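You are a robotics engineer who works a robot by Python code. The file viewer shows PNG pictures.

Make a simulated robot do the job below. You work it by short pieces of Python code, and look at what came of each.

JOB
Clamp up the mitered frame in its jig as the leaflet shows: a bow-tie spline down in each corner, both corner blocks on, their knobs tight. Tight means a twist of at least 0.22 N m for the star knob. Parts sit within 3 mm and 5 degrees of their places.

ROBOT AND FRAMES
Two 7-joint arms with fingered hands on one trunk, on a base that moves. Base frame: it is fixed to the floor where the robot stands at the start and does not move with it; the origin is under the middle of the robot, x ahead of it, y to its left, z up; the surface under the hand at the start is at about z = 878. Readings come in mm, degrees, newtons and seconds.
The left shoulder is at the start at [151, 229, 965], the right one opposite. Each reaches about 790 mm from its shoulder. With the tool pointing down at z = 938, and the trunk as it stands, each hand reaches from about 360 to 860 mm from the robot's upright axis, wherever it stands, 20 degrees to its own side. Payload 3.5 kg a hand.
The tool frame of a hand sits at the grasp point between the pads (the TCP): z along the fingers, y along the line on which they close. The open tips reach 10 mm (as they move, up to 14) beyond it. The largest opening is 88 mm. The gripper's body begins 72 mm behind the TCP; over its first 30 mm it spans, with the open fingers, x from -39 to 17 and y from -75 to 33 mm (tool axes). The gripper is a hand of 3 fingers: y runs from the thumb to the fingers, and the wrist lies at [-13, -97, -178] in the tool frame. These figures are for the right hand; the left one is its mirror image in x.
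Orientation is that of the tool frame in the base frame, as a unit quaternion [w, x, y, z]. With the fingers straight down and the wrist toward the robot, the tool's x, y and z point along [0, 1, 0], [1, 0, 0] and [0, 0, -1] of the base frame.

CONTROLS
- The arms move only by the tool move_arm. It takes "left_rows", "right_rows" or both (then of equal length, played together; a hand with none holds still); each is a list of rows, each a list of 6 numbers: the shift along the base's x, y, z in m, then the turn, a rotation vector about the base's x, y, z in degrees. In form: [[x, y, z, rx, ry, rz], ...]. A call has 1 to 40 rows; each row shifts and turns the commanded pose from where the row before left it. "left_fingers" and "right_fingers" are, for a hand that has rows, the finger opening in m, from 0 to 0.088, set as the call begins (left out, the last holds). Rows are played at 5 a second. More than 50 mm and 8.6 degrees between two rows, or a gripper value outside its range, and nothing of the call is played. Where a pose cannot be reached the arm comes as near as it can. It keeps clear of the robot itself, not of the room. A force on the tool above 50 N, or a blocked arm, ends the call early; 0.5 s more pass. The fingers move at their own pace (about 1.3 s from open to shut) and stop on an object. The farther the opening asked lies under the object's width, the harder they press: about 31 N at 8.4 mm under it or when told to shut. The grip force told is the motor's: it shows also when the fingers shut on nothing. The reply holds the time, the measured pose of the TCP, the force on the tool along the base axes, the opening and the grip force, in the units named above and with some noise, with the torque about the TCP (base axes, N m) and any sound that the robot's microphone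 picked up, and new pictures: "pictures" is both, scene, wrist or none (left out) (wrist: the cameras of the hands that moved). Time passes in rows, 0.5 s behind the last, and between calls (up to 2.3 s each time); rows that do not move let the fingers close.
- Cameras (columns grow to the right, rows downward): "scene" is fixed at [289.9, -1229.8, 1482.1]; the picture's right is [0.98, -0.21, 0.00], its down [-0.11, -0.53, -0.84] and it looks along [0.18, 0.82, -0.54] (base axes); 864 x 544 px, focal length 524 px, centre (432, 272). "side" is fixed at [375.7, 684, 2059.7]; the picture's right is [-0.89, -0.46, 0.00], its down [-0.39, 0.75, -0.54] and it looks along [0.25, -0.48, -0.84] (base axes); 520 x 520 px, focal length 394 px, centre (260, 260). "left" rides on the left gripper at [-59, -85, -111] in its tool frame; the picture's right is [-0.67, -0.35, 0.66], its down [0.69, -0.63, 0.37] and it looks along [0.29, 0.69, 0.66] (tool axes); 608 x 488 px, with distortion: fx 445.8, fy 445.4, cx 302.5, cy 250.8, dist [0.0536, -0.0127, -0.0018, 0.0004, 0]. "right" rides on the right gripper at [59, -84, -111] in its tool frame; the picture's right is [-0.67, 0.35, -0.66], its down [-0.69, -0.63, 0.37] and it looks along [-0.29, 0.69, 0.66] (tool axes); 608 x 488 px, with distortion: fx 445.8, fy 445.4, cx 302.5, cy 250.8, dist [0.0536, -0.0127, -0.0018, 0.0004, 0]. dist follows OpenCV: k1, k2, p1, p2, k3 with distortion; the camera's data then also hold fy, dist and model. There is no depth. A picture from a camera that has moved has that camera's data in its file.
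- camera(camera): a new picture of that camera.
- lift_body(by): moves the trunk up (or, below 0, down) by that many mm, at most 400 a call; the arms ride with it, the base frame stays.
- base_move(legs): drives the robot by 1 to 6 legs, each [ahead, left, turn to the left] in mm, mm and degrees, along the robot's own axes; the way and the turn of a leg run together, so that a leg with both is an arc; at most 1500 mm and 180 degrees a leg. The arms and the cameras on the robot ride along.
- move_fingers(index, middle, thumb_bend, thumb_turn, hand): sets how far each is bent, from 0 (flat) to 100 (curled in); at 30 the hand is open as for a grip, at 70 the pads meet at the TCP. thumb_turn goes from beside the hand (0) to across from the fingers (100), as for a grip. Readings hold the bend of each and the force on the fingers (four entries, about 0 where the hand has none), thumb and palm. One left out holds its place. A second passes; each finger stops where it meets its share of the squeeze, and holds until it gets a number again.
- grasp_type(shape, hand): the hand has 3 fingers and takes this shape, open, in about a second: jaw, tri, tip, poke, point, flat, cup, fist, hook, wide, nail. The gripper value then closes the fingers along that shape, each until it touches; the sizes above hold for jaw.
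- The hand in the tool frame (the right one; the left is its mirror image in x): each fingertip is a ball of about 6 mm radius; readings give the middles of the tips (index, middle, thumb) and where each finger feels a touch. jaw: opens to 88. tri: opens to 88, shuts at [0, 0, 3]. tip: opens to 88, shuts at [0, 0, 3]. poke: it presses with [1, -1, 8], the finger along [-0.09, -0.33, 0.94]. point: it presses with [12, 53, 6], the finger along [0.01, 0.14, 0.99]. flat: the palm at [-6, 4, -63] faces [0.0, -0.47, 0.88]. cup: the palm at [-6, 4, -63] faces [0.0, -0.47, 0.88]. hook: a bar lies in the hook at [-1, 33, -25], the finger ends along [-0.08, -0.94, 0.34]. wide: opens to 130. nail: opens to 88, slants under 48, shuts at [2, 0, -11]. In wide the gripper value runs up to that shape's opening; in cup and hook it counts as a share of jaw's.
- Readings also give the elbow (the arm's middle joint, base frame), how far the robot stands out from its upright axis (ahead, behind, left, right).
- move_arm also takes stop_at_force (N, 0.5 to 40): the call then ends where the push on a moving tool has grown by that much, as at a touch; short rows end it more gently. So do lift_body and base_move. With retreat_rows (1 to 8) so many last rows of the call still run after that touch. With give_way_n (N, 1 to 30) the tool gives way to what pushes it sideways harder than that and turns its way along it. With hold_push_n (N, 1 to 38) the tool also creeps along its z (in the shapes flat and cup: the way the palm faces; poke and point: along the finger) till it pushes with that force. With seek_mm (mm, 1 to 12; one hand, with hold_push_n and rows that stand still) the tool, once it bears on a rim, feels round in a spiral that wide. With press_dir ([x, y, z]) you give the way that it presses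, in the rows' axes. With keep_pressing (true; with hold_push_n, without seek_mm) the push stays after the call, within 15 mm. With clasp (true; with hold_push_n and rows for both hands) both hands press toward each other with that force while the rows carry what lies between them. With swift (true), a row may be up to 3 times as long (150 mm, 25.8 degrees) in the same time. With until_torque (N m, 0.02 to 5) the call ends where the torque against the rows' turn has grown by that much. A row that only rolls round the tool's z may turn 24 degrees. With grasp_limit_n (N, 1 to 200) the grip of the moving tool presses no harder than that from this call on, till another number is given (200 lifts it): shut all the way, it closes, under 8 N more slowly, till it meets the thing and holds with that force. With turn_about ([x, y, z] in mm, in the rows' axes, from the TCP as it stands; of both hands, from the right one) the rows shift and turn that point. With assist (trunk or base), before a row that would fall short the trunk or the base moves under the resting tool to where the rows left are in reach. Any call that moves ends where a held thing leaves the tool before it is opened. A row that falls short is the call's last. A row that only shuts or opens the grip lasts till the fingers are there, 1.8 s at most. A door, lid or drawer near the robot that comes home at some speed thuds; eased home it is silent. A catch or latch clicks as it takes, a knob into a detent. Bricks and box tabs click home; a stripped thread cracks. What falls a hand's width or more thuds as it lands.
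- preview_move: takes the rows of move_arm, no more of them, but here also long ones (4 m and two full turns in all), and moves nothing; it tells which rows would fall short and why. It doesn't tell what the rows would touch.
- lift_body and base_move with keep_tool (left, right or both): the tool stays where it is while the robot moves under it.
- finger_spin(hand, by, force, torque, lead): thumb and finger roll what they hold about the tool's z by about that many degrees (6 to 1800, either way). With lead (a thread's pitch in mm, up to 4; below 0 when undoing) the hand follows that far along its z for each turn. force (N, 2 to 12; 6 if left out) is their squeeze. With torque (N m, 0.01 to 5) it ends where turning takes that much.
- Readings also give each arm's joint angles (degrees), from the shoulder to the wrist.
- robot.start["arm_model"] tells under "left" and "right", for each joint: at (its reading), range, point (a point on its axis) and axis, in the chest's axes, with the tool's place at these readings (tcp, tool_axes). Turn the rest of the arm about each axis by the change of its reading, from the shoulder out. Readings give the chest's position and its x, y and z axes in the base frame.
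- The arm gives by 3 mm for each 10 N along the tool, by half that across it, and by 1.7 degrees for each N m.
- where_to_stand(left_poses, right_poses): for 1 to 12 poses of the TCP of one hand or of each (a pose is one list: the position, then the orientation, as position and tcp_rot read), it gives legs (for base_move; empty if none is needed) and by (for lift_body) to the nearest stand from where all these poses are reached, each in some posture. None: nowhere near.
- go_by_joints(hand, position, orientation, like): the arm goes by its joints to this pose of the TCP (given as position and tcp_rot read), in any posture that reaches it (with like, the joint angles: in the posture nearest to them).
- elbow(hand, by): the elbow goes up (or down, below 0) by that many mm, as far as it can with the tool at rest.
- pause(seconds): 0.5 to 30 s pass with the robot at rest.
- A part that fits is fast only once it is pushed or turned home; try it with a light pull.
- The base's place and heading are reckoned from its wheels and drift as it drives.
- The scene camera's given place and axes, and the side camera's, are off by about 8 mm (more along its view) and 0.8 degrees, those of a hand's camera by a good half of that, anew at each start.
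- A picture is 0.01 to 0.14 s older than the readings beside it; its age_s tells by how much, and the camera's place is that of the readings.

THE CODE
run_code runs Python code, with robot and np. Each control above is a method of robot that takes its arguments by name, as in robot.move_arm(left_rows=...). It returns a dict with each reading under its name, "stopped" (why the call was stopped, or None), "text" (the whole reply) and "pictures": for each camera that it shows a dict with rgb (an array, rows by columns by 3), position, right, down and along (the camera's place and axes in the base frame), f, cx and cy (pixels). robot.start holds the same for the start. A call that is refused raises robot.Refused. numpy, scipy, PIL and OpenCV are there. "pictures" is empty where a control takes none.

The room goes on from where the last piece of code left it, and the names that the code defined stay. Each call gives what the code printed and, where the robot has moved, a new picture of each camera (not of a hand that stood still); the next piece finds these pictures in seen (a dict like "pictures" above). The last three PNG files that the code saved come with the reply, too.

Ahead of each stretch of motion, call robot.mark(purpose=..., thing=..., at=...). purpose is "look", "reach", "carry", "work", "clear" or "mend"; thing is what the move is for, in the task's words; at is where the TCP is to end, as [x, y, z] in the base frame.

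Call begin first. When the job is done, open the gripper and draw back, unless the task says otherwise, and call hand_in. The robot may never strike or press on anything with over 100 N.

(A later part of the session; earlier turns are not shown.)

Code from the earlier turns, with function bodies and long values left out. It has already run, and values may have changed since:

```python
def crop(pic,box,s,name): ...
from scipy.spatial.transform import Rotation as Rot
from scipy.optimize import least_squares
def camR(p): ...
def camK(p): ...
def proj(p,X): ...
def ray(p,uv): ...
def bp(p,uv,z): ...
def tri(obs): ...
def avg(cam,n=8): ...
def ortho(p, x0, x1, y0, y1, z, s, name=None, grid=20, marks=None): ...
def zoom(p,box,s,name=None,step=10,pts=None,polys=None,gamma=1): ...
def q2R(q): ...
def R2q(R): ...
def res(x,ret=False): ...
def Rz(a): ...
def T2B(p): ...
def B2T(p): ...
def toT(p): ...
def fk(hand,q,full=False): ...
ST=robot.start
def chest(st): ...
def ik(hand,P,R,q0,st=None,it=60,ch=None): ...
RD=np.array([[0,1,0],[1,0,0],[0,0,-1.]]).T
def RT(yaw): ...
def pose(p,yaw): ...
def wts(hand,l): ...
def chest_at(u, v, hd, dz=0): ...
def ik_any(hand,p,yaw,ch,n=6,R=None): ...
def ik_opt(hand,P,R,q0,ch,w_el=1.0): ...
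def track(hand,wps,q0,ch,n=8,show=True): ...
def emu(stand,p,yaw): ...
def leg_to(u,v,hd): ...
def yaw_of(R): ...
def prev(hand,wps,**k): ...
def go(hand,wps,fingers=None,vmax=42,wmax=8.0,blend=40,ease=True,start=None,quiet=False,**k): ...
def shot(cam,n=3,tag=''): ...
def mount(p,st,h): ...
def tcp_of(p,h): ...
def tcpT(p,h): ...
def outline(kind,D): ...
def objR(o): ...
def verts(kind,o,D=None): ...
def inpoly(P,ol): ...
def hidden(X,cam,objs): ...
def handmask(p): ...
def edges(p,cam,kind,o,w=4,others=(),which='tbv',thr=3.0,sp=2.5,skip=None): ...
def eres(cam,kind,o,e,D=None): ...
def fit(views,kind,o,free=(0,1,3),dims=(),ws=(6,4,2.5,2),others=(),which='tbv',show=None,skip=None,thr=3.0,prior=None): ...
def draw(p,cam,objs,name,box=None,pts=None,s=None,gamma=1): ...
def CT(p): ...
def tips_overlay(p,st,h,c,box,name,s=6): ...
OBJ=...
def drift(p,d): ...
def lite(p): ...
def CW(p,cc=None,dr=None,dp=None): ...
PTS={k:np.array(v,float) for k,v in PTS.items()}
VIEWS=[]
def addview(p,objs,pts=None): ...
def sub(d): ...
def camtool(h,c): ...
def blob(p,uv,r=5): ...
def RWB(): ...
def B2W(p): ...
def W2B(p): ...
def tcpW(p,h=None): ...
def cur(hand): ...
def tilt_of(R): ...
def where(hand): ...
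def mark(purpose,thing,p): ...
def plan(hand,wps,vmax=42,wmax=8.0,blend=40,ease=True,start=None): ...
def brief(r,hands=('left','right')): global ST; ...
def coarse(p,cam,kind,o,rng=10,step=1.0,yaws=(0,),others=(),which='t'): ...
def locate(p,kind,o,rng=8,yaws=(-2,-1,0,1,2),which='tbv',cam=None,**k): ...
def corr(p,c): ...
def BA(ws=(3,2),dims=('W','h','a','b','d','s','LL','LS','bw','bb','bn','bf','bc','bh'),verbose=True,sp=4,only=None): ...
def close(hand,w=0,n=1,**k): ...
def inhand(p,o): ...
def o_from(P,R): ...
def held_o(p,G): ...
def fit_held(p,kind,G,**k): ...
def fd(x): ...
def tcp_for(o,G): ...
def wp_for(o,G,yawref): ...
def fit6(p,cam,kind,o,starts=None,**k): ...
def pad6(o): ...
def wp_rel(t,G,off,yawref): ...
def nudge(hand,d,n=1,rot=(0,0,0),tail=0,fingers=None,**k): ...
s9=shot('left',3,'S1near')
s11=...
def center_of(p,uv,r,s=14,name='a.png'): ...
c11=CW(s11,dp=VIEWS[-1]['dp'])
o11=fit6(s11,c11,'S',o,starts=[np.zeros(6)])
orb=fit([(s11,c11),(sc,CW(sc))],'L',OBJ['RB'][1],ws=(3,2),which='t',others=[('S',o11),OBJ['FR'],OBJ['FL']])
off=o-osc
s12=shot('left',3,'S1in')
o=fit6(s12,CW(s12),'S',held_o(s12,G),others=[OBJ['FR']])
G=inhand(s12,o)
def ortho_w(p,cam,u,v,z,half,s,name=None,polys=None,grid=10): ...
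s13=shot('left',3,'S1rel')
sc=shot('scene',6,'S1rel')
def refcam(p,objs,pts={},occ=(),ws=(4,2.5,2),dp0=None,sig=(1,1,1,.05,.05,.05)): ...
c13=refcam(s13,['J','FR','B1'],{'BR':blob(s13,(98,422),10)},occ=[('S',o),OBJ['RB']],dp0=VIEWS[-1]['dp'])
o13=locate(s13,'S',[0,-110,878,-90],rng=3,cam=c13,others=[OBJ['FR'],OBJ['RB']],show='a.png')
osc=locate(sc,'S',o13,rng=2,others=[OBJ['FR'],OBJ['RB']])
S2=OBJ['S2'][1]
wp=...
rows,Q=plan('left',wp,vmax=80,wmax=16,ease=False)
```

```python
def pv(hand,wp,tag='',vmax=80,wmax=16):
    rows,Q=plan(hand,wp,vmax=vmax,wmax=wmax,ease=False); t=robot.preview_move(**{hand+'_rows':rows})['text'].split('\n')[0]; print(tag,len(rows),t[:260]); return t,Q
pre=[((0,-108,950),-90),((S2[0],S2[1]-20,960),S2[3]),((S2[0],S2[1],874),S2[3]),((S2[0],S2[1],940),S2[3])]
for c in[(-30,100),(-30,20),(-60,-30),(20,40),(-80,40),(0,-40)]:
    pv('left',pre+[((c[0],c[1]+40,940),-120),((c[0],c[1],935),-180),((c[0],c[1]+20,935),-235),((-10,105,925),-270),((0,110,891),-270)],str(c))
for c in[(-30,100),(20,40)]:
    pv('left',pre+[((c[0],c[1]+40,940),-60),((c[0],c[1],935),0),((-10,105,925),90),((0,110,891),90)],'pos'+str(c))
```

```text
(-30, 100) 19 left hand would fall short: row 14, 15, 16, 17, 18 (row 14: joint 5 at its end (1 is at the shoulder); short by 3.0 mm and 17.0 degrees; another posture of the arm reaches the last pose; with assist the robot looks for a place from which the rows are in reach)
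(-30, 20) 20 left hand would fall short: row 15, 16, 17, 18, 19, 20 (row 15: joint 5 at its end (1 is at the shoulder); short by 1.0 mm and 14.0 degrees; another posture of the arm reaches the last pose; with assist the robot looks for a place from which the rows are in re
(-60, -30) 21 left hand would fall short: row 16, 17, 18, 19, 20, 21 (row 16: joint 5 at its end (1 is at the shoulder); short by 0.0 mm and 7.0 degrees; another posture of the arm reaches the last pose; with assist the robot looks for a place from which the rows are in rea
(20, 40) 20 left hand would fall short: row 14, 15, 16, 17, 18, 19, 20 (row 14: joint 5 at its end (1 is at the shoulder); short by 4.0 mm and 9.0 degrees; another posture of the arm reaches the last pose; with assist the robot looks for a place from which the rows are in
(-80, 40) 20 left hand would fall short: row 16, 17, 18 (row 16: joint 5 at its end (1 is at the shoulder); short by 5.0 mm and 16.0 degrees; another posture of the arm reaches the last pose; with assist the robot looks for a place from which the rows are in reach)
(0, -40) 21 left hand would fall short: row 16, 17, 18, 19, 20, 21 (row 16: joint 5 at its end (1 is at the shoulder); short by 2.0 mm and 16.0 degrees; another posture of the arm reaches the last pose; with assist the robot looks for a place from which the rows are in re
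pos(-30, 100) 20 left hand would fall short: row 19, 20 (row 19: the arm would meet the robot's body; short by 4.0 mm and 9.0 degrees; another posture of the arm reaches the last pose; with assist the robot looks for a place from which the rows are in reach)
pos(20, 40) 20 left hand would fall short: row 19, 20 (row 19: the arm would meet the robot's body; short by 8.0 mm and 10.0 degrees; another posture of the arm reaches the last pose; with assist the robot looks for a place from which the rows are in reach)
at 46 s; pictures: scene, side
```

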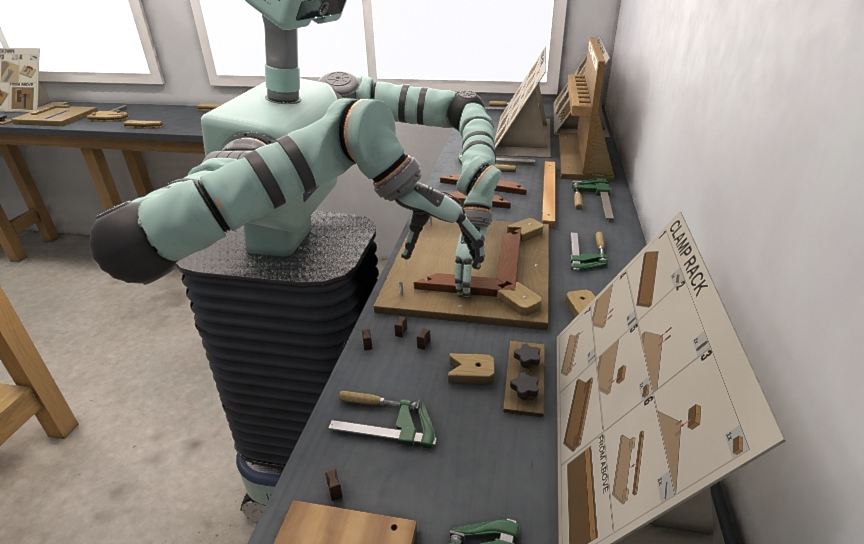

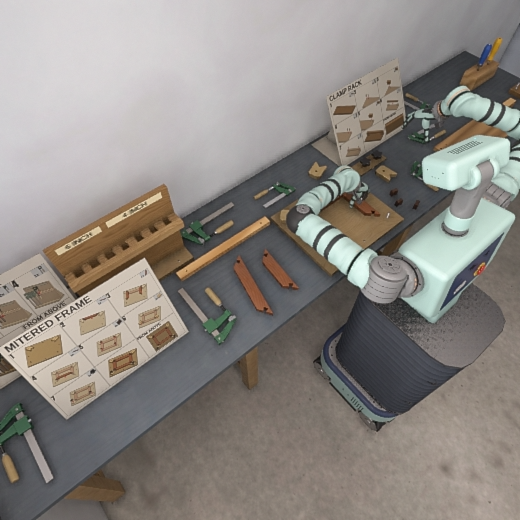

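```python
def RW(yaw,tilt=(0,0,0)): return RWB()@Rot.from_rotvec(np.radians(tilt)).as_matrix()@Rz(yaw)@RD
def trackW(hand,wps,q0=None,n=4,w_el=1.0):
    q=np.array(q0 if q0 is not None else ST[hand+'_joint angles'],float); ch=chest(ST)
    K=np.array([np.r_[w[0],w[1],(w[2] if len(w)>2 else np.zeros(3))] for w in wps],float)
    for a,b in zip(K[:-1],K[1:]):
        worst=0;j5=0
        for t in np.linspace(0,1,n+1)[1:]:
            k=a*(1-t)+b*t; q,e,el=ik_opt(hand,W2B(k[:3]),RW(k[3],k[4:]),q,ch,w_el); worst=max(worst,e); j5=max(j5,q[4])
        print('   ',b,np.round(q),'worst',round(worst,1),'j5max',round(j5),'el',np.round(el))
    return q
q=trackW('left',[((0,-110,900),-90),((-40,120,940),-120),((-40,90,940),-180),((-40,90,940),-210),((-40,90,940),-240),((-10,105,925),-270),((0,110,891),-270)])
for tl in[(15,0,0),(-15,0,0),(0,15,0),(0,-15,0)]:
    print(tl); trackW('left',[((0,-110,900),-90),((-40,90,950),-180,tl),((-40,90,950),-225,tl)])
```

```text
[ -40.  120.  940. -120.    0.    0.    0.] [ 67.  57. -53. 111. 138. -91. -31.] worst 0.0 j5max 138 el [-126.  438. 1086.]
    [ -40.   90.  940. -180.    0.    0.    0.] [  89.   40.  -74.   93.  164. -122.  -66.] worst 1.7 j5max 164 el [ -64.  334. 1137.]
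    [ -40.   90.  940. -210.    0.    0.    0.] [ 103.   37.  -91.   95.  164. -120.  -94.] worst 9.3 j5max 164 el [ -57.  294. 1197.]
    [ -40.   90.  940. -240.    0.    0.    0.] [ 114.   30. -103.   97.  161. -120. -119.] worst 7.2 j5max 164 el [ -63.  248. 1242.]
    [ -10.  105.  925. -270.    0.    0.    0.] [ 111.   32. -101.  103.  143. -124. -139.] worst 0.0 j5max 157 el [ -60.  260. 1228.]
    [   0.  110.  891. -270.    0.    0.    0.] [ 105.   31. -100.  100.  138. -125. -139.] worst 0.0 j5max 142 el [ -54.  265. 1194.]
(15, 0, 0)
    [ -40.   90.  950. -180.   15.    0.    0.] [  98.   37.  -84.   93.  164. -122.  -58.] worst 18.7 j5max 164 el [ -56.  302. 1171.]
    [ -40.   90.  950. -225.   15.    0.    0.] [ 117.   27. -106.   96.  164. -120. -102.] worst 32.1 j5max 164 el [ -65.  228. 1247.]
(-15, 0, 0)
    [ -40.   90.  950. -180.  -15.    0.    0.] [  81.   46.  -64.   97.  162. -117.  -76.] worst 0.0 j5max 162 el [ -80.  371. 1113.]
    [ -40.   90.  950. -225.  -15.    0.    0.] [ 103.   43.  -88.  101.  159. -116. -114.] worst 0.0 j5max 163 el [ -65.  324. 1205.]
(0, 15, 0)
    [ -40.   90.  950. -180.    0.   15.    0.] [  84.   41.  -69.   94.  164. -121.  -64.] worst 43.9 j5max 164 el [ -69.  345. 1114.]
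    [ -40.   90.  950. -225.    0.   15.    0.] [ 107.   36.  -97.   96.  164. -120. -114.] worst 51.2 j5max 164 el [ -59.  287. 1214.]
(0, -15, 0)
    [ -40.   90.  950. -180.    0.  -15.    0.] [  94.   45.  -77.  106.  149. -109.  -67.] worst 0.0 j5max 149 el [ -69.  350. 1169.]
    [ -40.   90.  950. -225.    0.  -15.    0.] [ 114.   35.  -99.  105.  152. -112. -100.] worst 0.0 j5max 153 el [ -66.  272. 1247.]
at 46 s; pictures: none, as the robot has not moved
```

```python
for c,tl in[((-40,90),(0,-15,0)),((-40,90),(-10,-20,0)),((-40,90),(-15,-25,0)),((-60,60),(-10,-20,0))]:
    tl=np.array(tl,float)
    pv('left',pre+[((c[0],c[1]+90,965),-130,tl*.8),((c[0],c[1],975),-180,tl),((c[0],c[1],975),-235,tl),((-14,104,935),-270,tl*.2),((0,110,891),-270)],str((c,tl)),vmax=45,wmax=9)
```

```text
((-40, 90), array([  0., -15.,   0.])) 34 every row is in reach
((-40, 90), array([-10., -20.,   0.])) 34 every row is in reach
((-40, 90), array([-15., -25.,   0.])) 35 every row is in reach
((-60, 60), array([-10., -20.,   0.])) 34 every row is in reach
at 46 s; pictures: scene, side
```

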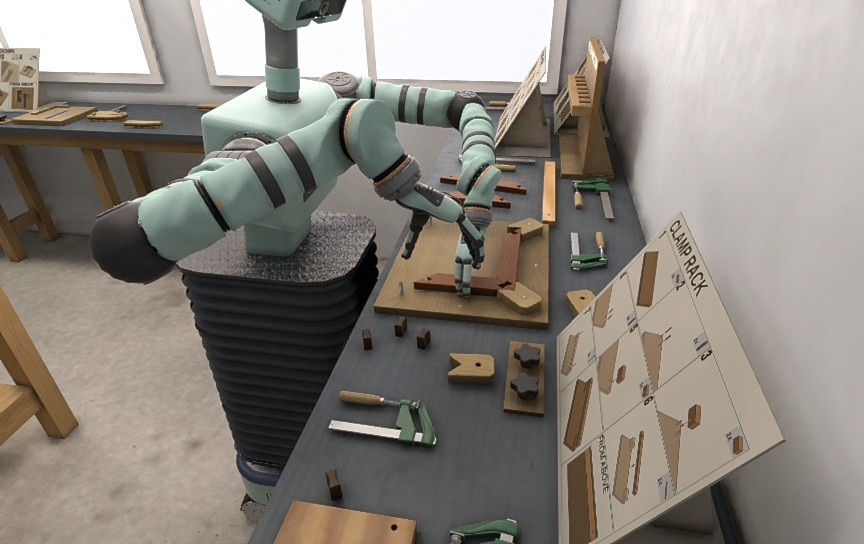

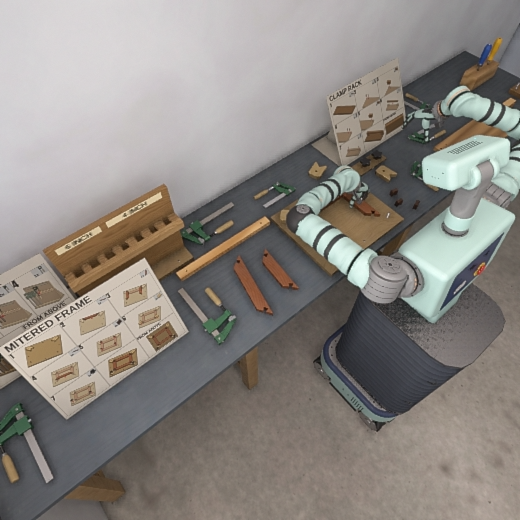

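```python
mark('reach','short frame rail',(S2[0],S2[1],874))
wp=[((0.5,-110,950),-90),((S2[0],S2[1]-25,950),S2[3]),((S2[0],S2[1],898),S2[3])]
r=go('left',wp,fingers=56,blend=35)
s14=shot('left',3,'S2near')
o=locate(s14,'S',S2,rng=6,show='a.png'); o2=fit6(s14,CW(s14),'S',pad6(o),starts=[np.zeros(6)])
```

```text
t 49.8 stopped: None
  left W [-32.62 331.96 898.25] yaw -94.00 tilt [-0.37  0.3 ] (read [-32.6 330.3 897.1] ) F [0.1 0.6 0. ] M [ 0.02 -0.01 -0.01] w 55.9 g 0.0 
     q [59.7, 92.5, -67.9, 107.5, 150.5, -68.6, -63.9] el [-262.  534. 1178.] ff [0.1, 0.0, 0.0, 0.0, 0.0, 0.1] tips [[-5.3, 33.8, 3.1], [8.9, 34.3, 2.9], [0.4, -35.2, 1.8]]
  >> ["left joints allow a turn about the tool's z of: [200.0, -50.0]"]
S [-30.86 330.12 860.   -94.35] {} n [346] med 0.28
fit6 [-30.79 330.38 860.67 -94.4   -0.26  -0.05] score 310 of 347
at 50 s; pictures: scene, left, side, a.png
```

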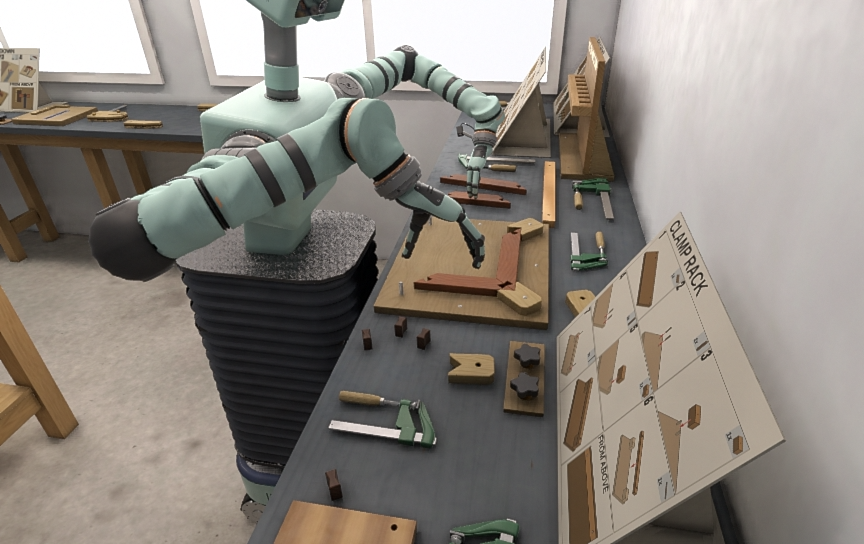

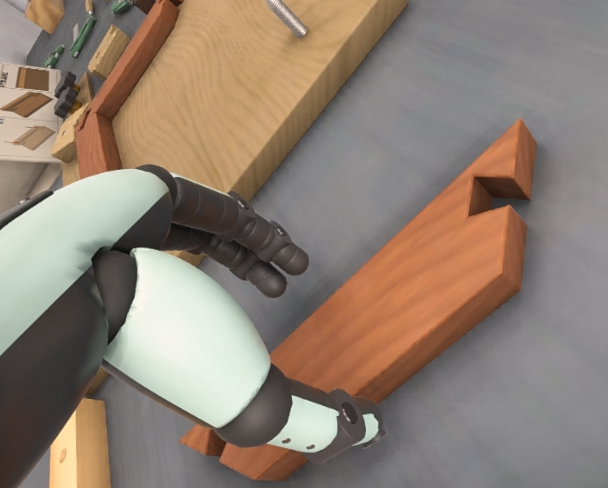

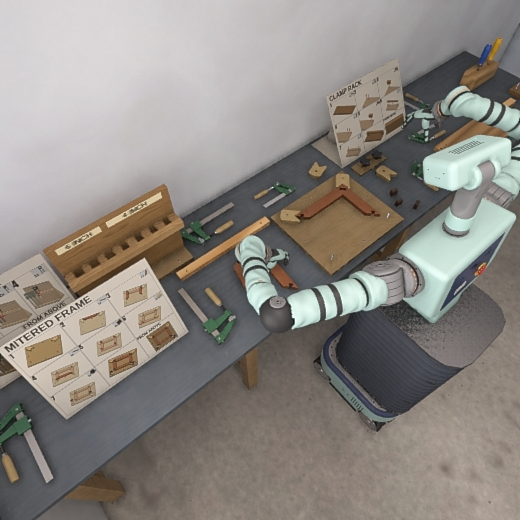

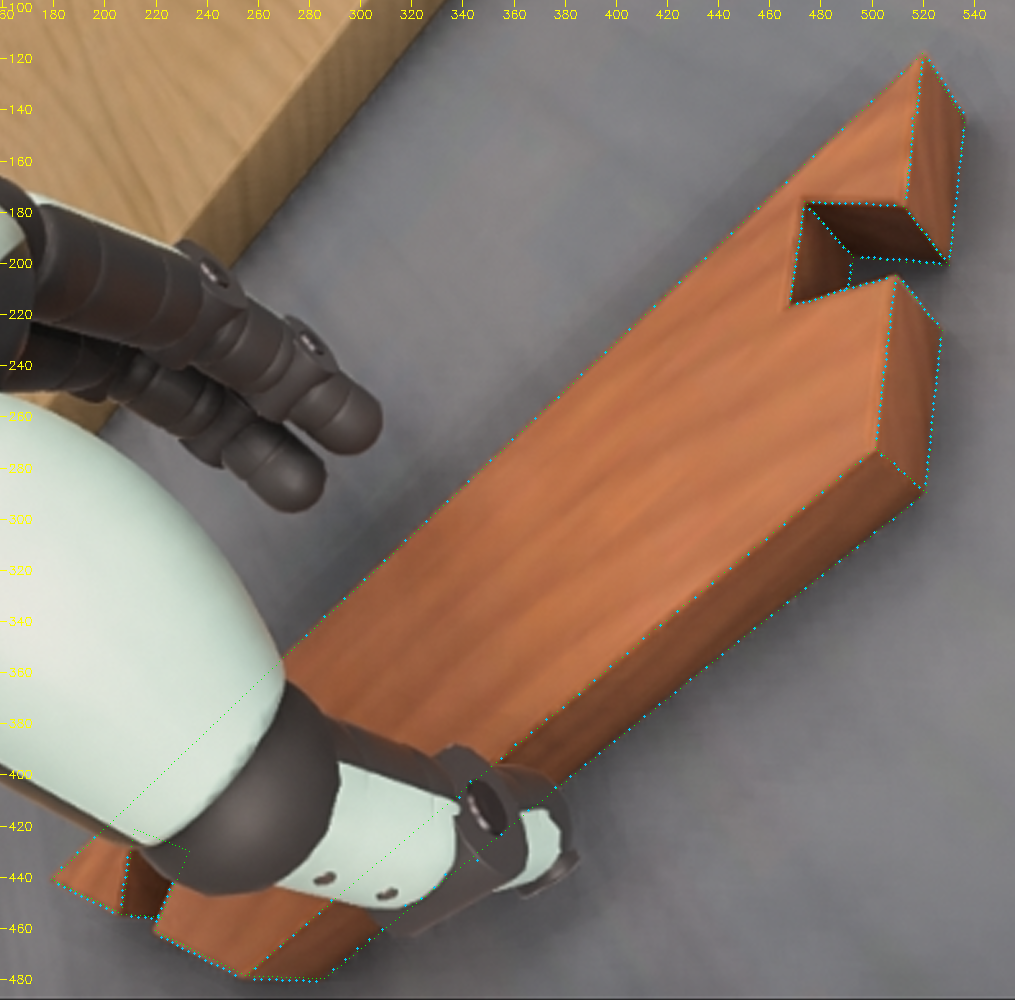

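```python
r=go('left',[((o[0]-.8,o[1]+.6,874.2),o[3])],vmax=10,stop_at_force=7)
assert not r['stopped']
r=close('left',0)
s15=shot('left',3,'S2held'); o=fit6(s15,CW(s15),'S',pad6(o)); G=inhand(s15,o); print(G[0])
tl=np.array([-8,-19,0.])
wp=[((o[0],o[1],945),o[3]),((-40,185,968),-130,tl*.8),((-40,90,978),-180,tl),((-40,90,978),-235,tl),wp_for([-18,103,925,90],G,-270),wp_for([-15,104,886,90],G,-270)]
mark('carry','short frame rail',(0,110,891))
rr=prev('left',wp+[wp_for([0,110,878,90],G,-270)])
if 'every row' in rr['text']:
    r=go('left',wp,vmax=40,blend=35)
    s16=shot('left',3,'S2pl'); sc=shot('scene',6,'S2pl')
    o=fit6(s16,CW(s16),'S',held_o(s16,G)); G=inhand(s16,o); print(G[0])
    draw(s16,CW(s16),[OBJ[k] for k in['J','RB','FL']]+[('S',o)],'a.png',box=(0,0,608,488))
```

```text
t 51.3 stopped: None
  left W [-30.8  331.01 873.64] yaw -94.45 tilt [0.26 0.01] (read [-31.2 330.3 873.1] ) F [0. 0. 0.] M [-0.    0.01  0.  ] w 55.9 g 0.0 
     q [57.7, 90.2, -68.4, 106.3, 147.4, -66.3, -65.6] el [-257.  532. 1165.] ff [0.1, 0.0, 0.1, 0.0, 0.0, 0.0] tips [[-5.3, 33.8, 3.1], [8.9, 34.3, 2.9], [0.4, -35.2, 1.8]]
  >> ["left joints allow a turn about the tool's z of: [200.0, -40.0]"]
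t 53.0 stopped: None
  left W [-30.82 331.02 873.62] yaw -94.48 tilt [0.28 0.  ] (read [-31.1 330.3 873.1] ) F [ 0.4  0.7 -0.6] M [ 0.01 -0.01  0.01] w 29.5 g 31.3 
     q [57.7, 90.2, -68.4, 106.4, 147.3, -66.2, -65.6] el [-257.  532. 1165.] ff [19.6, 10.3, 0.0, 0.0, 29.9, 0.0] tips [[-0.8, 21.5, 3.9], [10.7, 21.6, 3.3], [-1.8, -23.9, 3.0]]
  >> ["left joints allow a turn about the tool's z of: [200.0, -40.0]"]
fit6 [-30.61 331.24 861.83 -93.56   4.77   0.8 ] score 127 of 222
[ 0.2  -0.17 11.8 ]
28 rows: every row is in reach
left fingertips at the last pose, as now bent (base frame): [[613.0, -176.0, 888.0], [603.0, -172.0, 888.0], [595.0, -219.0, 885.0]]
t 59.1 stopped: None
  left W [-15.77 103.26 897.85] yaw 88.96 tilt [4.51 1.4 ] (read [-15.2 101.5 898.5] ) F [-1.1  0.4 -1.4] M [-0.    0.01  0.01] w 26.6 g 30.9 
     q [104.9, 27.7, -98.8, 100.0, 145.8, -134.3, -130.7] el [ -57.  251. 1189.] ff [19.5, 11.2, 0.0, 0.1, 30.7, 0.0] tips [[-2.7, 22.8, 3.0], [10.2, 22.0, 3.8], [0.7, -24.4, 1.4]]
  >> ["left joints allow a turn about the tool's z of: [60.0, -40.0]"]
fit6 [-18.3  103.78 884.57  89.65   3.91   1.05] score 255 of 368
[ 2.2  -0.57 13.33]
at 59 s; pictures: scene, left, side, a.png
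```

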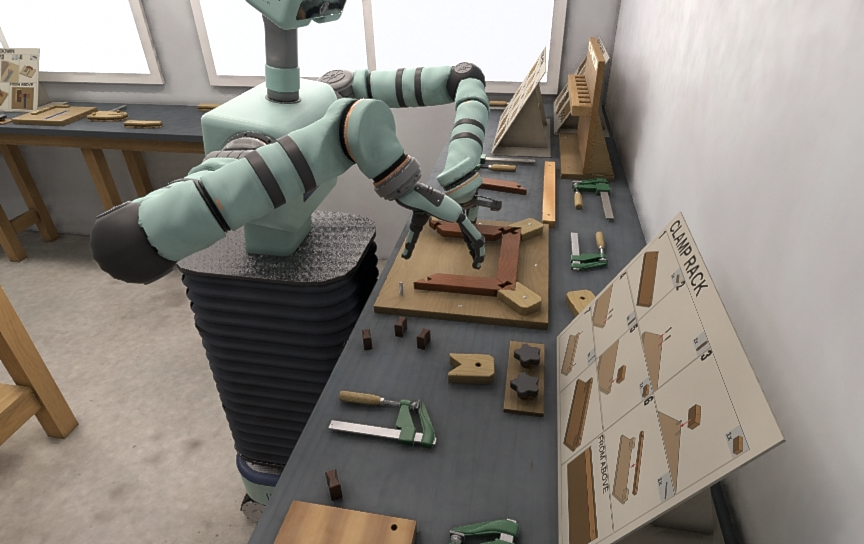

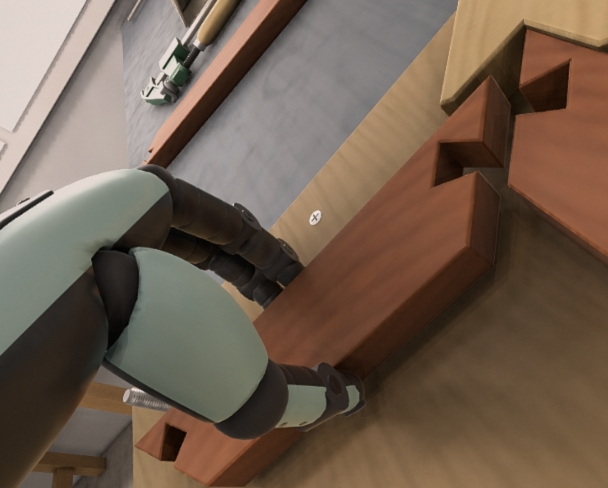

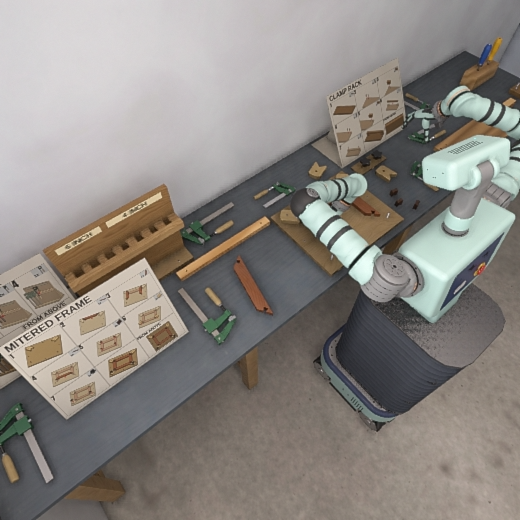

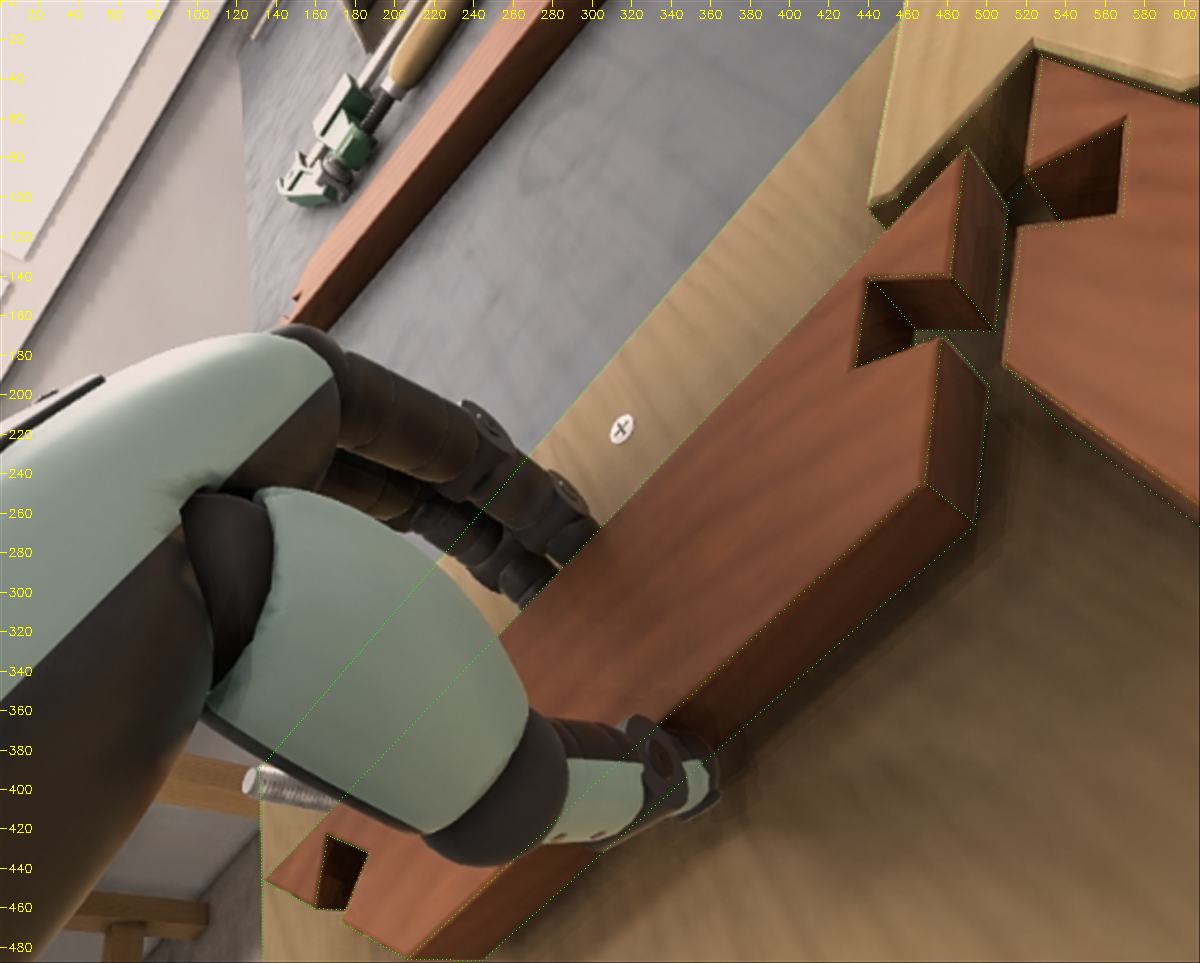

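```python
v=addview(s16,['J','FL'],{'SL':blob(s16,(315,217.5),10),'stL':(126.6,396.6)}); v['occ']=[('S',o),OBJ['RB']]; v16=v
v=addview(s14,['J','S2'])
center_of(s16,(126.6,396.6),22,name='b.png')
BA(ws=(4,2))
o=fit6(s16,CW(s16),'S',o); G=inhand(s16,o)
c16=CW(s16,dp=v16['dp']); o16=fit6(s16,c16,'S',o,starts=[np.zeros(6)])
orb=fit([(s16,c16)],'L',OBJ['RB'][1],ws=(3,2),which='t',others=[('S',o16),OBJ['FL']],prior={3:.05})
draw(s16,c16,[('L',orb),OBJ['FL'],('S',o16)],'a.png',box=(400,0,608,280),gamma=.7)
```

```text
left [ 1.21 -0.24 -6.69 -0.32 -0.1   0.46 -0.6 ] +- [0.4  0.41 0.63 0.09 0.06 0.08 0.17]
right [-1.25 -1.18  6.77 -0.06  0.32  0.2   0.26] +- [0.6  0.57 1.21 0.13 0.1  0.09 0.27]
scene [ 3.92  3.1   0.83 -0.4  -1.06  0.74  0.08] +- [1.65 1.04 4.45 0.05 0.08 0.07 0.43]
side [ 3.38 -1.27 -0.36  0.15 -0.36 -0.41 -0.01] +- [4.77 5.02 6.9  0.2  0.19 0.12 0.51]
stand 0 [-1.36 -0.75  0.39  0.03  0.01  0.38] +- [0.97 0.85 0.6  0.05 0.06 0.13]
stand 1 [ 1.2  10.7   0.46  0.05  0.    0.78] +- [1.04 0.7  0.63 0.05 0.06 0.14]
stand 2 [0.76 3.5  0.47 0.01 0.02 0.79] +- [0.45 0.37 0.58 0.04 0.05 0.11]
B1 [  52.24 -327.36  860.   -173.73]; B2 [ 229.81 -109.37  860.    -69.4 ]; FL [ 120.08  149.96  878.   -134.97]; FR [ 120.   -149.89  878.    135.29]; L1 [ -19.2   440.38  860.   -101.85]; L2 [-84.43 803.81 860.     0.29]; L2b [-69.04 888.27 860.    -0.3 ]; S1 [-43.84 232.61 860.   -91.36]; S2 [-31.67 330.54 860.   -94.33]; 
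{'BL': [120.1, 149.9, 898.7], 'BR': [120.0, -149.9, 898.8], 'SB': [140.2, 0.0, 878.7], 'SF': [-140.7, 1.0, 878.5], 'SL': [0.1, 169.9, 878.8], 'SR': [0.1, -170.2, 878.6], 'bat': [164.6, 242.4, 880.2], 'bat2': [164.9, 578.3, 880.7], 'stL': [-120.1, 149.0, 907.3], 'stR': [-120.0, -150.0, 907.8]}
{'W': 39.83, 'h': 17.65, 'a': 4.94, 'b': 8.01, 'd': 13.28, 's': 28.03, 'LL': 260.01, 'LS': 200.11, 'bw': 25.97, 'bb': 25.9, 'bn': 27.63, 'bf': 48.07, 'bc': 7.95, 'bh': 19.8}
left A0 [-0.02  0.01  0.87 -0.01 -0.04 -0.02] {'J': (37, 0.24), 'FL': (42, 0.1), 'L1': (137, 0.08), 'S1': (144, 0.22), 'S2': (131, 0.14)} {}
right A0 [-0.36  0.76  0.   -0.03 -0.03 -0.01] {'J': (71, 0.06), 'FL': (59, 0.18), 'FR': (55, 0.12)} {}
scene A0 [0. 0. 0. 0. 0. 0.] {'J': (153, 0.09), 'FL': (18, 0.09), 'FR': (22, 0.11), 'B1': (39, 0.08), 'L1': (61, 0.12), 'S2': (50, 0.13)} {}
side A2 [0. 0. 0. 0. 0. 0.] {'J': (93, 0.21), 'FR': (6, 0.13), 'L1': (40, 0.16), 'S1': (29, 0.08), 'S2': (30, 0.11), 'B2': (8, 0.25)} {}
right A2 [-0.36  0.41  0.48 -0.01 -0.02  0.01] {'J': (49, 0.05), 'FL': (85, 0.11), 'FR': (56, 0.12)} {}
left A2 [-0.38 -0.06  0.27  0.   -0.04  0.03] {'L1': (92, 0.18), 'S2': (37, 0.19)} {}
left L2pre [-0.32 -0.17 -0.32  0.   -0.02  0.01] {'L2': (161, 0.1)} {}
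left L2near [ 0.1   0.06  0.1  -0.01  0.01  0.01] {'L2b': (149, 0.18)} {}
right afterL [ 0.51 -0.05 -0.75  0.03  0.04 -0.03] {'J': (53, 0.07), 'FL': (85, 0.09), 'FR': (57, 0.07)} {}
left A3 [ 0.45  0.54 -0.18 -0.03  0.01  0.04] {'J': (30, 0.1)} {}
right A3 [ 0.46 -0.26  0.71 -0.02  0.03  0.04] {'J': (17, 0.2), 'B1': (142, 0.22), 'B2': (78, 0.19), 'FR': (10, 0.18)} {}
left L2pl [-0.37 -0.31  0.05 -0.01  0.01 -0.04] {'J': (17, 0.05), 'FL': (47, 0.21), 'FR': (39, 0.18)} {}
left S1near [ 0.24  0.08 -0.19 -0.    0.03  0.09] {'J': (73, 0.2), 'S1': (230, 0.27), 'FL': (36, 0.25)} {}
left S1pl [-0.38 -0.19 -0.57  0.02  0.02 -0.01] {'J': (17, 0.04), 'FR': (61, 0.32), 'B1': (74, 0.37)} {}
left S2pl [-0.2  -0.04 -0.68 -0.01  0.02 -0.03] {'J': (16, 0.03), 'FL': (75, 0.11)} {}
left S2near [ 0.71  0.    0.03  0.03 -0.02 -0.07] {'J': (63, 0.56), 'S2': (248, 0.19)} {}
tips [[-0.1, 0.7], [-0.3, -1.1], [1.9, 1.4], [0.1, -0.2], [-4.5, -2.6], [0.5, -1.5], [-1.4, -0.9]]
fit6 [-18.33 103.42 884.42  89.68   3.9    1.03] score 256 of 367
fit6 [-18.22 102.96 884.92  89.69   3.96   0.99] score 255 of 364
L [ 80.75   0.75 878.     0.  ] {} n [104] med 0.2
at 59 s; pictures: b.png, a.png
```

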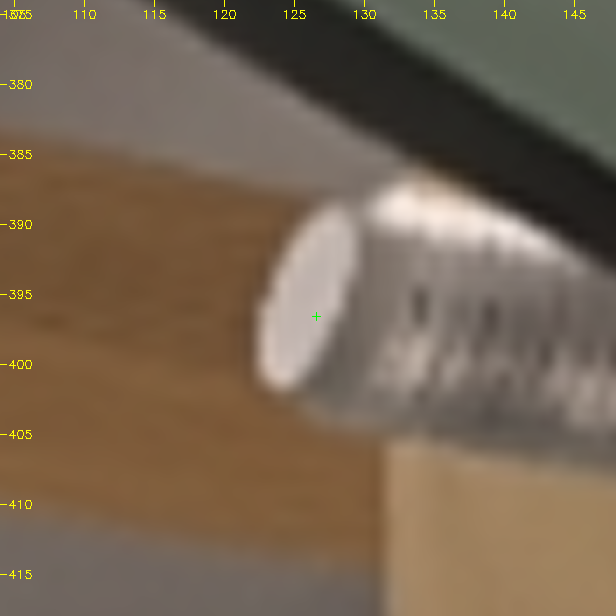

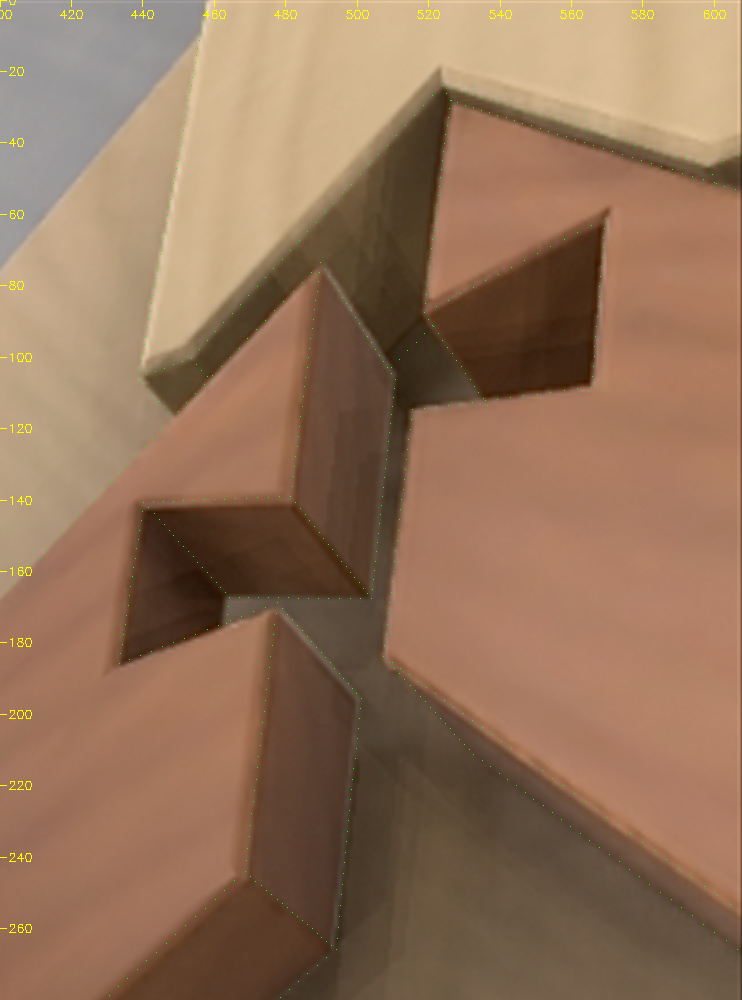

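```python
v16['pts']['stL']=(126,395.2)
off=o-o16
wp=[wp_rel([-8,109.8,880,90],G,off,-270),wp_rel([1.6,110.4,879.0,90],G,off,-270)]
r=go('left',wp,vmax=5,wmax=1.5,blend=3,stop_at_force=3)
s17=shot('left',3,'S2in')
o=fit6(s17,CW(s17),'S',held_o(s17,G),others=[OBJ['FL']]); G=inhand(s17,o); print(G[0])
zoom(s17,(400,0,608,280),4,'a.png',step=20,gamma=.7)
```

```text
t 60.7 stopped: None
  left W [  2.63 110.11 892.8 ] yaw 89.47 tilt [0.63 0.6 ] (read [  1.8 110.4 890.6] ) F [-1.  -0.4 -0.3] M [-0.03  0.03  0.01] w 26.6 g 31.1 
     q [100.8, 31.4, -95.3, 99.6, 140.2, -133.6, -134.1] el [ -53.  274. 1177.] ff [19.6, 11.0, 0.1, 0.0, 31.0, 0.0] tips [[-2.7, 22.8, 3.0], [10.2, 22.0, 3.8], [0.7, -24.4, 1.4]]
  >> ["left joints allow a turn about the tool's z of: [50.0, -200.0]"]
fit6 [  0.02 109.86 879.28  90.18   0.82   0.25] score 200 of 272
[ 2.47 -0.42 13.55]
at 61 s; pictures: scene, left, side, a.png
```

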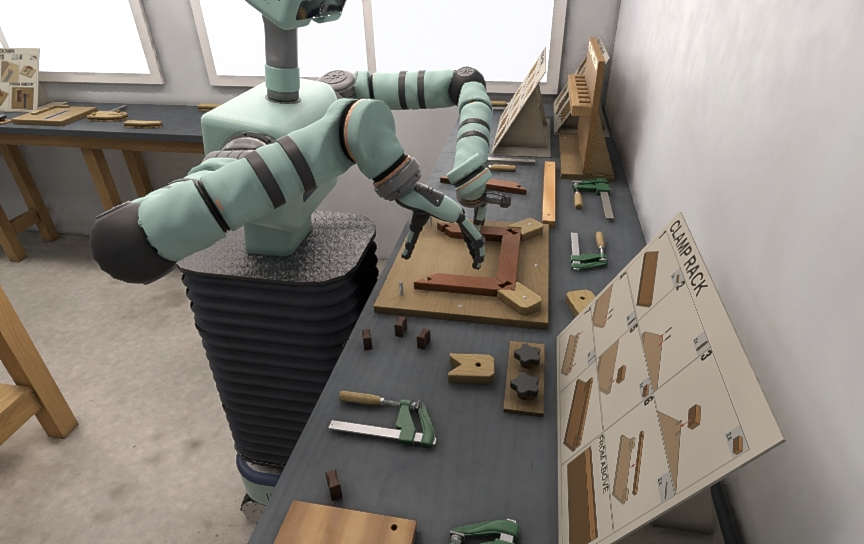

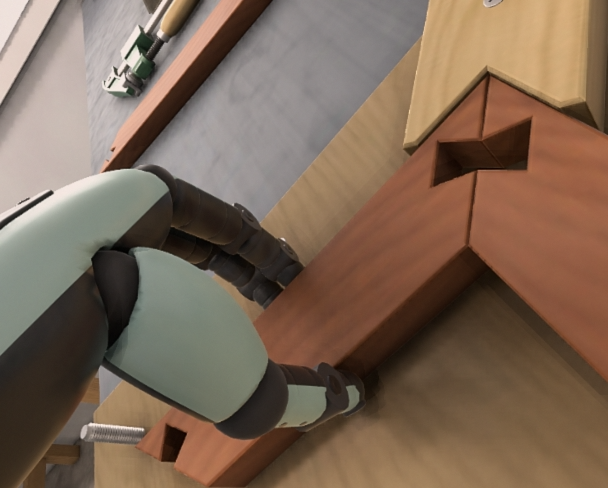

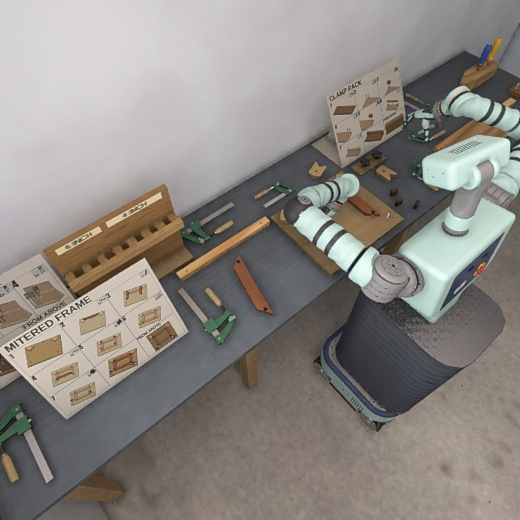

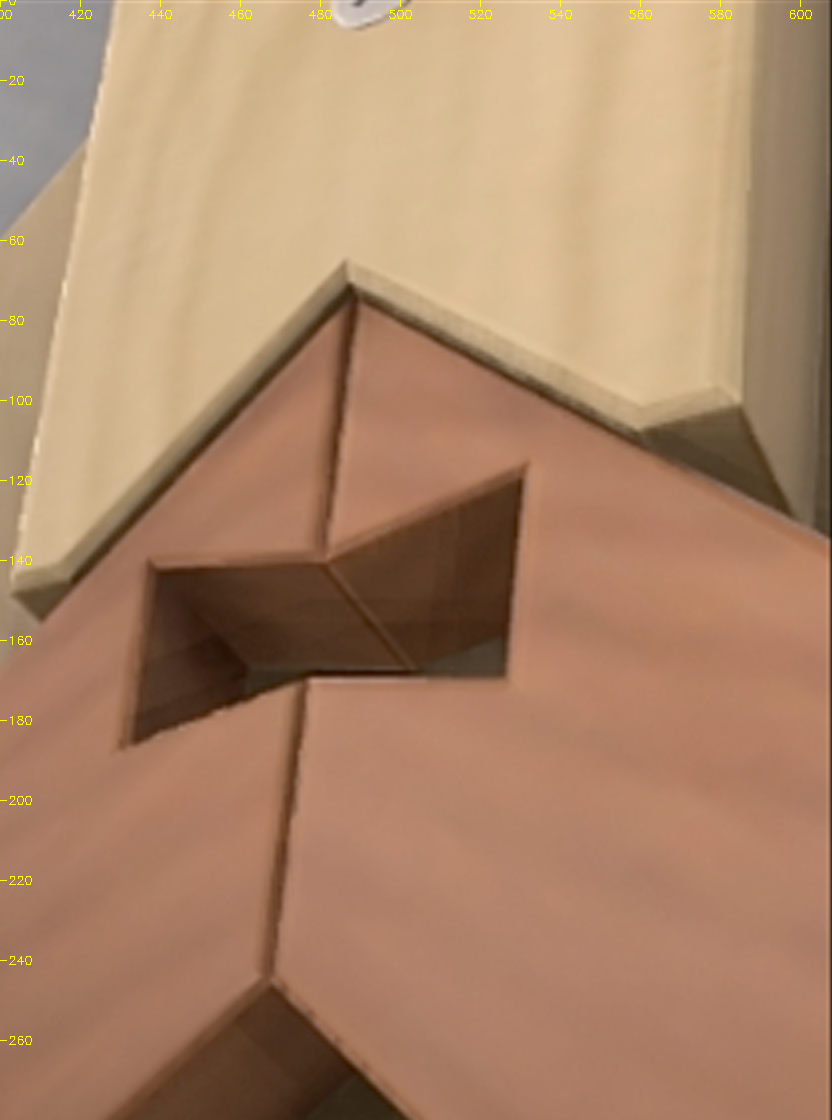

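```python
r=nudge('left',(0,0,-0.8),1,stop_at_force=3)
mark('clear','short frame rail',(0,110,940))
r=close('left',52)
s18=shot('left',3,'S2rel')
c18=refcam(s18,['J','FL'],{},occ=[('S',o),OBJ['RB']],dp0=v16['dp'])
o18=locate(s18,'S',[.5,110.4,878,90],rng=2,cam=c18,others=[OBJ['FL'],OBJ['RB']],show='a.png')
OBJ['RL']=('S',o18)
L1=OBJ['L1'][1]; tl=np.array([-8,-19,0.])
toL1=[((1,109,940),-270),((-35,120,965),-235,tl),((-35,200,968),-175,tl),((L1[0],L1[1]-40,950),L1[3]-8,tl*.2),((L1[0],L1[1],898),L1[3])]
pv('left',toL1+[((L1[0],L1[1],874),L1[3]),((L1[0],L1[1],950),L1[3]),((-60,150,965),-140,tl*.5),((-92,0,945),-180,tl*.2),((-92,0,897),-180),((-80,0,891),-180)],vmax=50,wmax=10)
```

```text
t 61.1 stopped: None
  left W [  2.83 110.02 892.63] yaw 89.46 tilt [0.6  0.57] (read [  2.  110.3 890.5] ) F [-4.2  0.7  1.1] M [-0.02  0.    0.05] w 26.7 g 30.5 
     q [100.8, 31.4, -95.3, 99.5, 140.1, -133.6, -134.1] el [ -53.  274. 1177.] ff [19.7, 11.1, 0.0, 0.0, 30.8, 0.1] tips [[-2.7, 22.8, 3.0], [10.2, 22.0, 3.8], [0.7, -24.4, 1.4]]
  >> ["left joints allow a turn about the tool's z of: [50.0, -200.0]"]
t 62.6 stopped: None
  left W [  3.24 110.04 891.51] yaw 89.38 tilt [0.74 0.54] (read [  3.8 108.5 891.5] ) F [ 0.   1.  -0.3] M [0.01 0.04 0.  ] w 54.2 g 0.1 
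     q [100.8, 31.3, -95.3, 99.4, 140.1, -133.7, -134.1] el [ -53.  274. 1177.] ff [0.0, 0.1, 0.0, 0.1, 0.0, 0.0] tips [[-5.4, 31.7, 4.4], [8.3, 32.6, 3.7], [0.4, -33.0, 3.9]]
  >> ["left joints allow a turn about the tool's z of: [50.0, -200.0]"]
refcam shift [ 0.64  1.15 -0.08] rot [-0.01  0.02 -0.  ] n [17, 159] {}
S [  0.43 110.72 878.    89.96] {} n [252] med 0.51
 31 every row is in reach
at 63 s; pictures: scene, left, side, a.png
```

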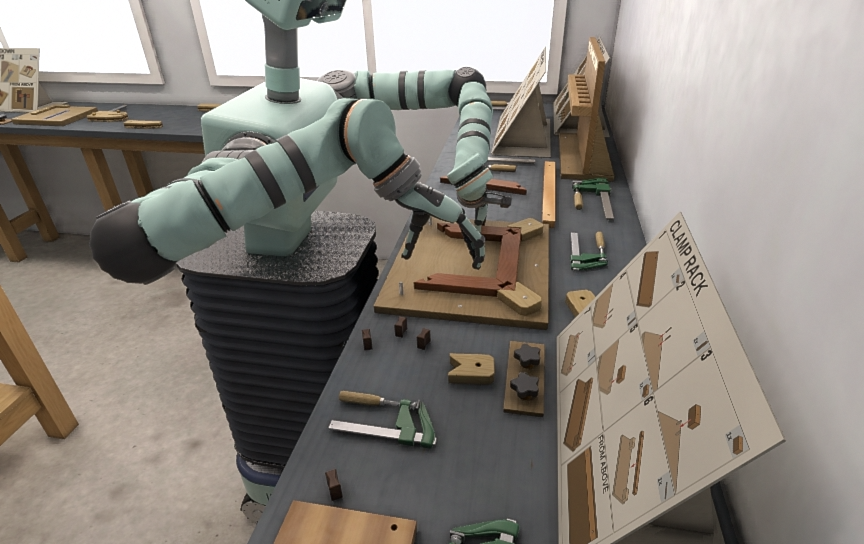

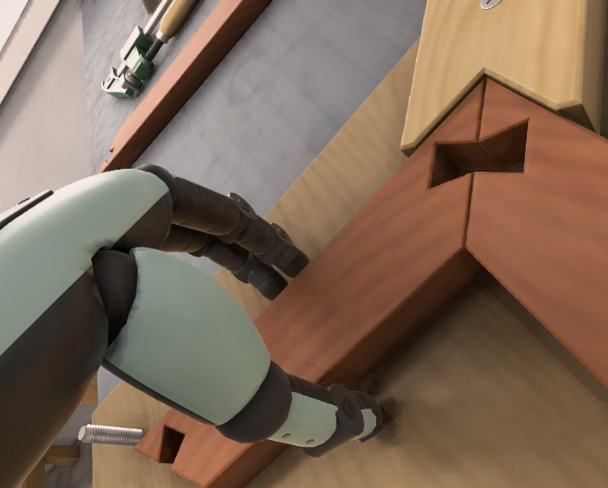

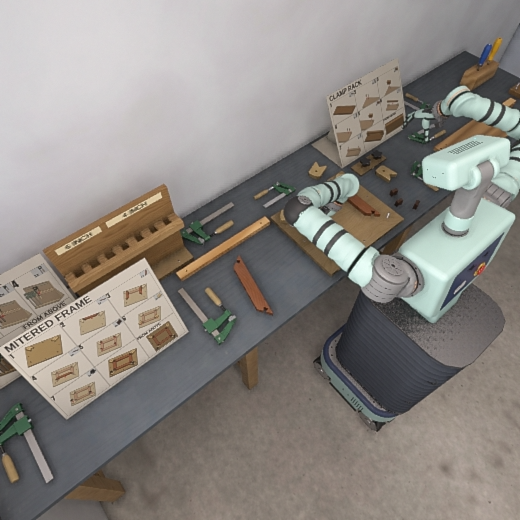

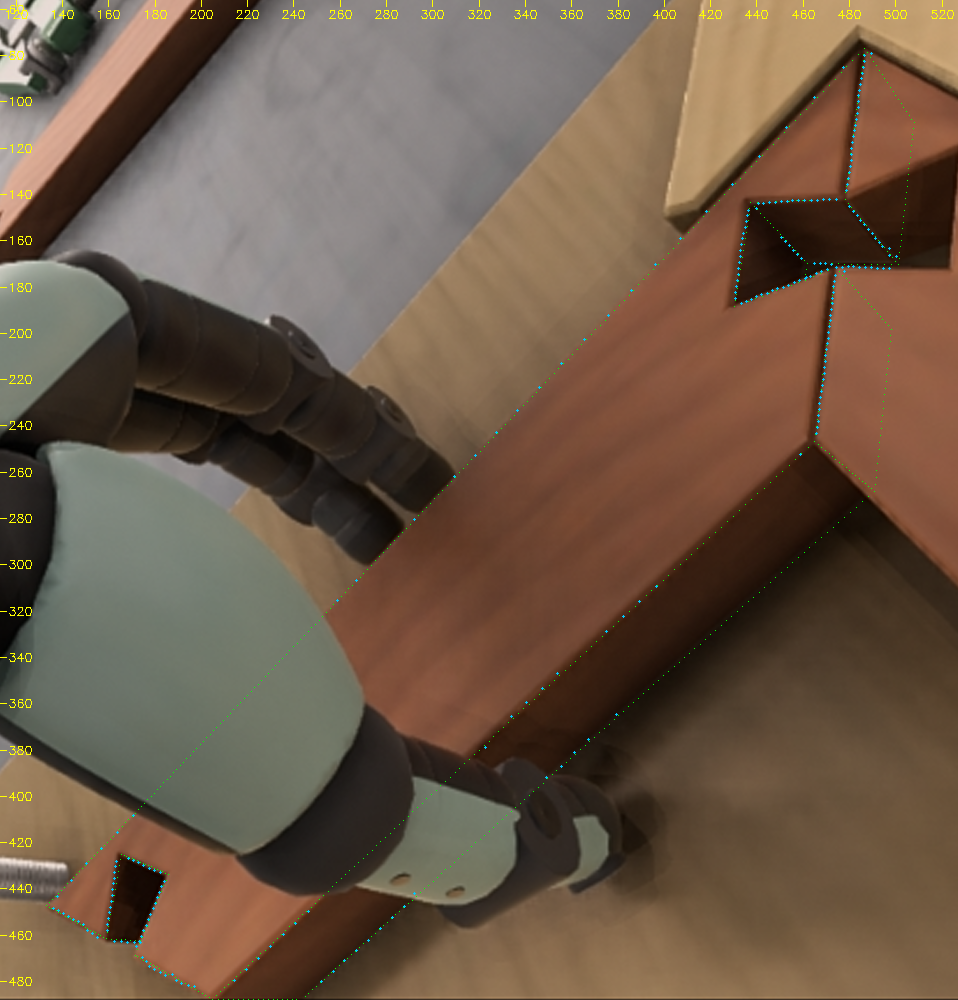

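```python
mark('reach','long frame rail',(L1[0],L1[1],874))
toL1[0]=((3,110,940),-270.6)
r=go('left',toL1,fingers=57,blend=30)
s19=shot('left',3,'L1near')
o=locate(s19,'L',L1,rng=6,show='a.png'); o2=fit6(s19,CW(s19),'L',pad6(o),starts=[np.zeros(6),[0,0,1,0,0,0]])
```

```text
t 68.4 stopped: None
  left W [-20.79 442.41 897.87] yaw -101.78 tilt [0.34 0.19] (read [-21.4 442.4 896.6] ) F [ 0.   0.4 -1.4] M [ 0.03  0.   -0.03] w 56.9 g 0.0 
     q [54.6, 92.1, -61.9, 86.0, 163.5, -94.1, -76.6] el [-266.  537. 1165.] ff [0.0, 0.0, 0.0, 0.0, 0.1, 0.1] tips [[-5.0, 34.4, 4.3], [9.2, 33.7, 4.3], [0.0, -34.9, 2.5]]
  >> ["left joints allow a turn about the tool's z of: [20.0, -70.0]"]
L [ -18.71  438.66  860.   -102.07] {} n [326] med 0.26
fit6 [ -18.46  439.07  860.69 -102.01   -0.1    -0.04] score 274 of 329
at 68 s; pictures: scene, left, side, a.png
```

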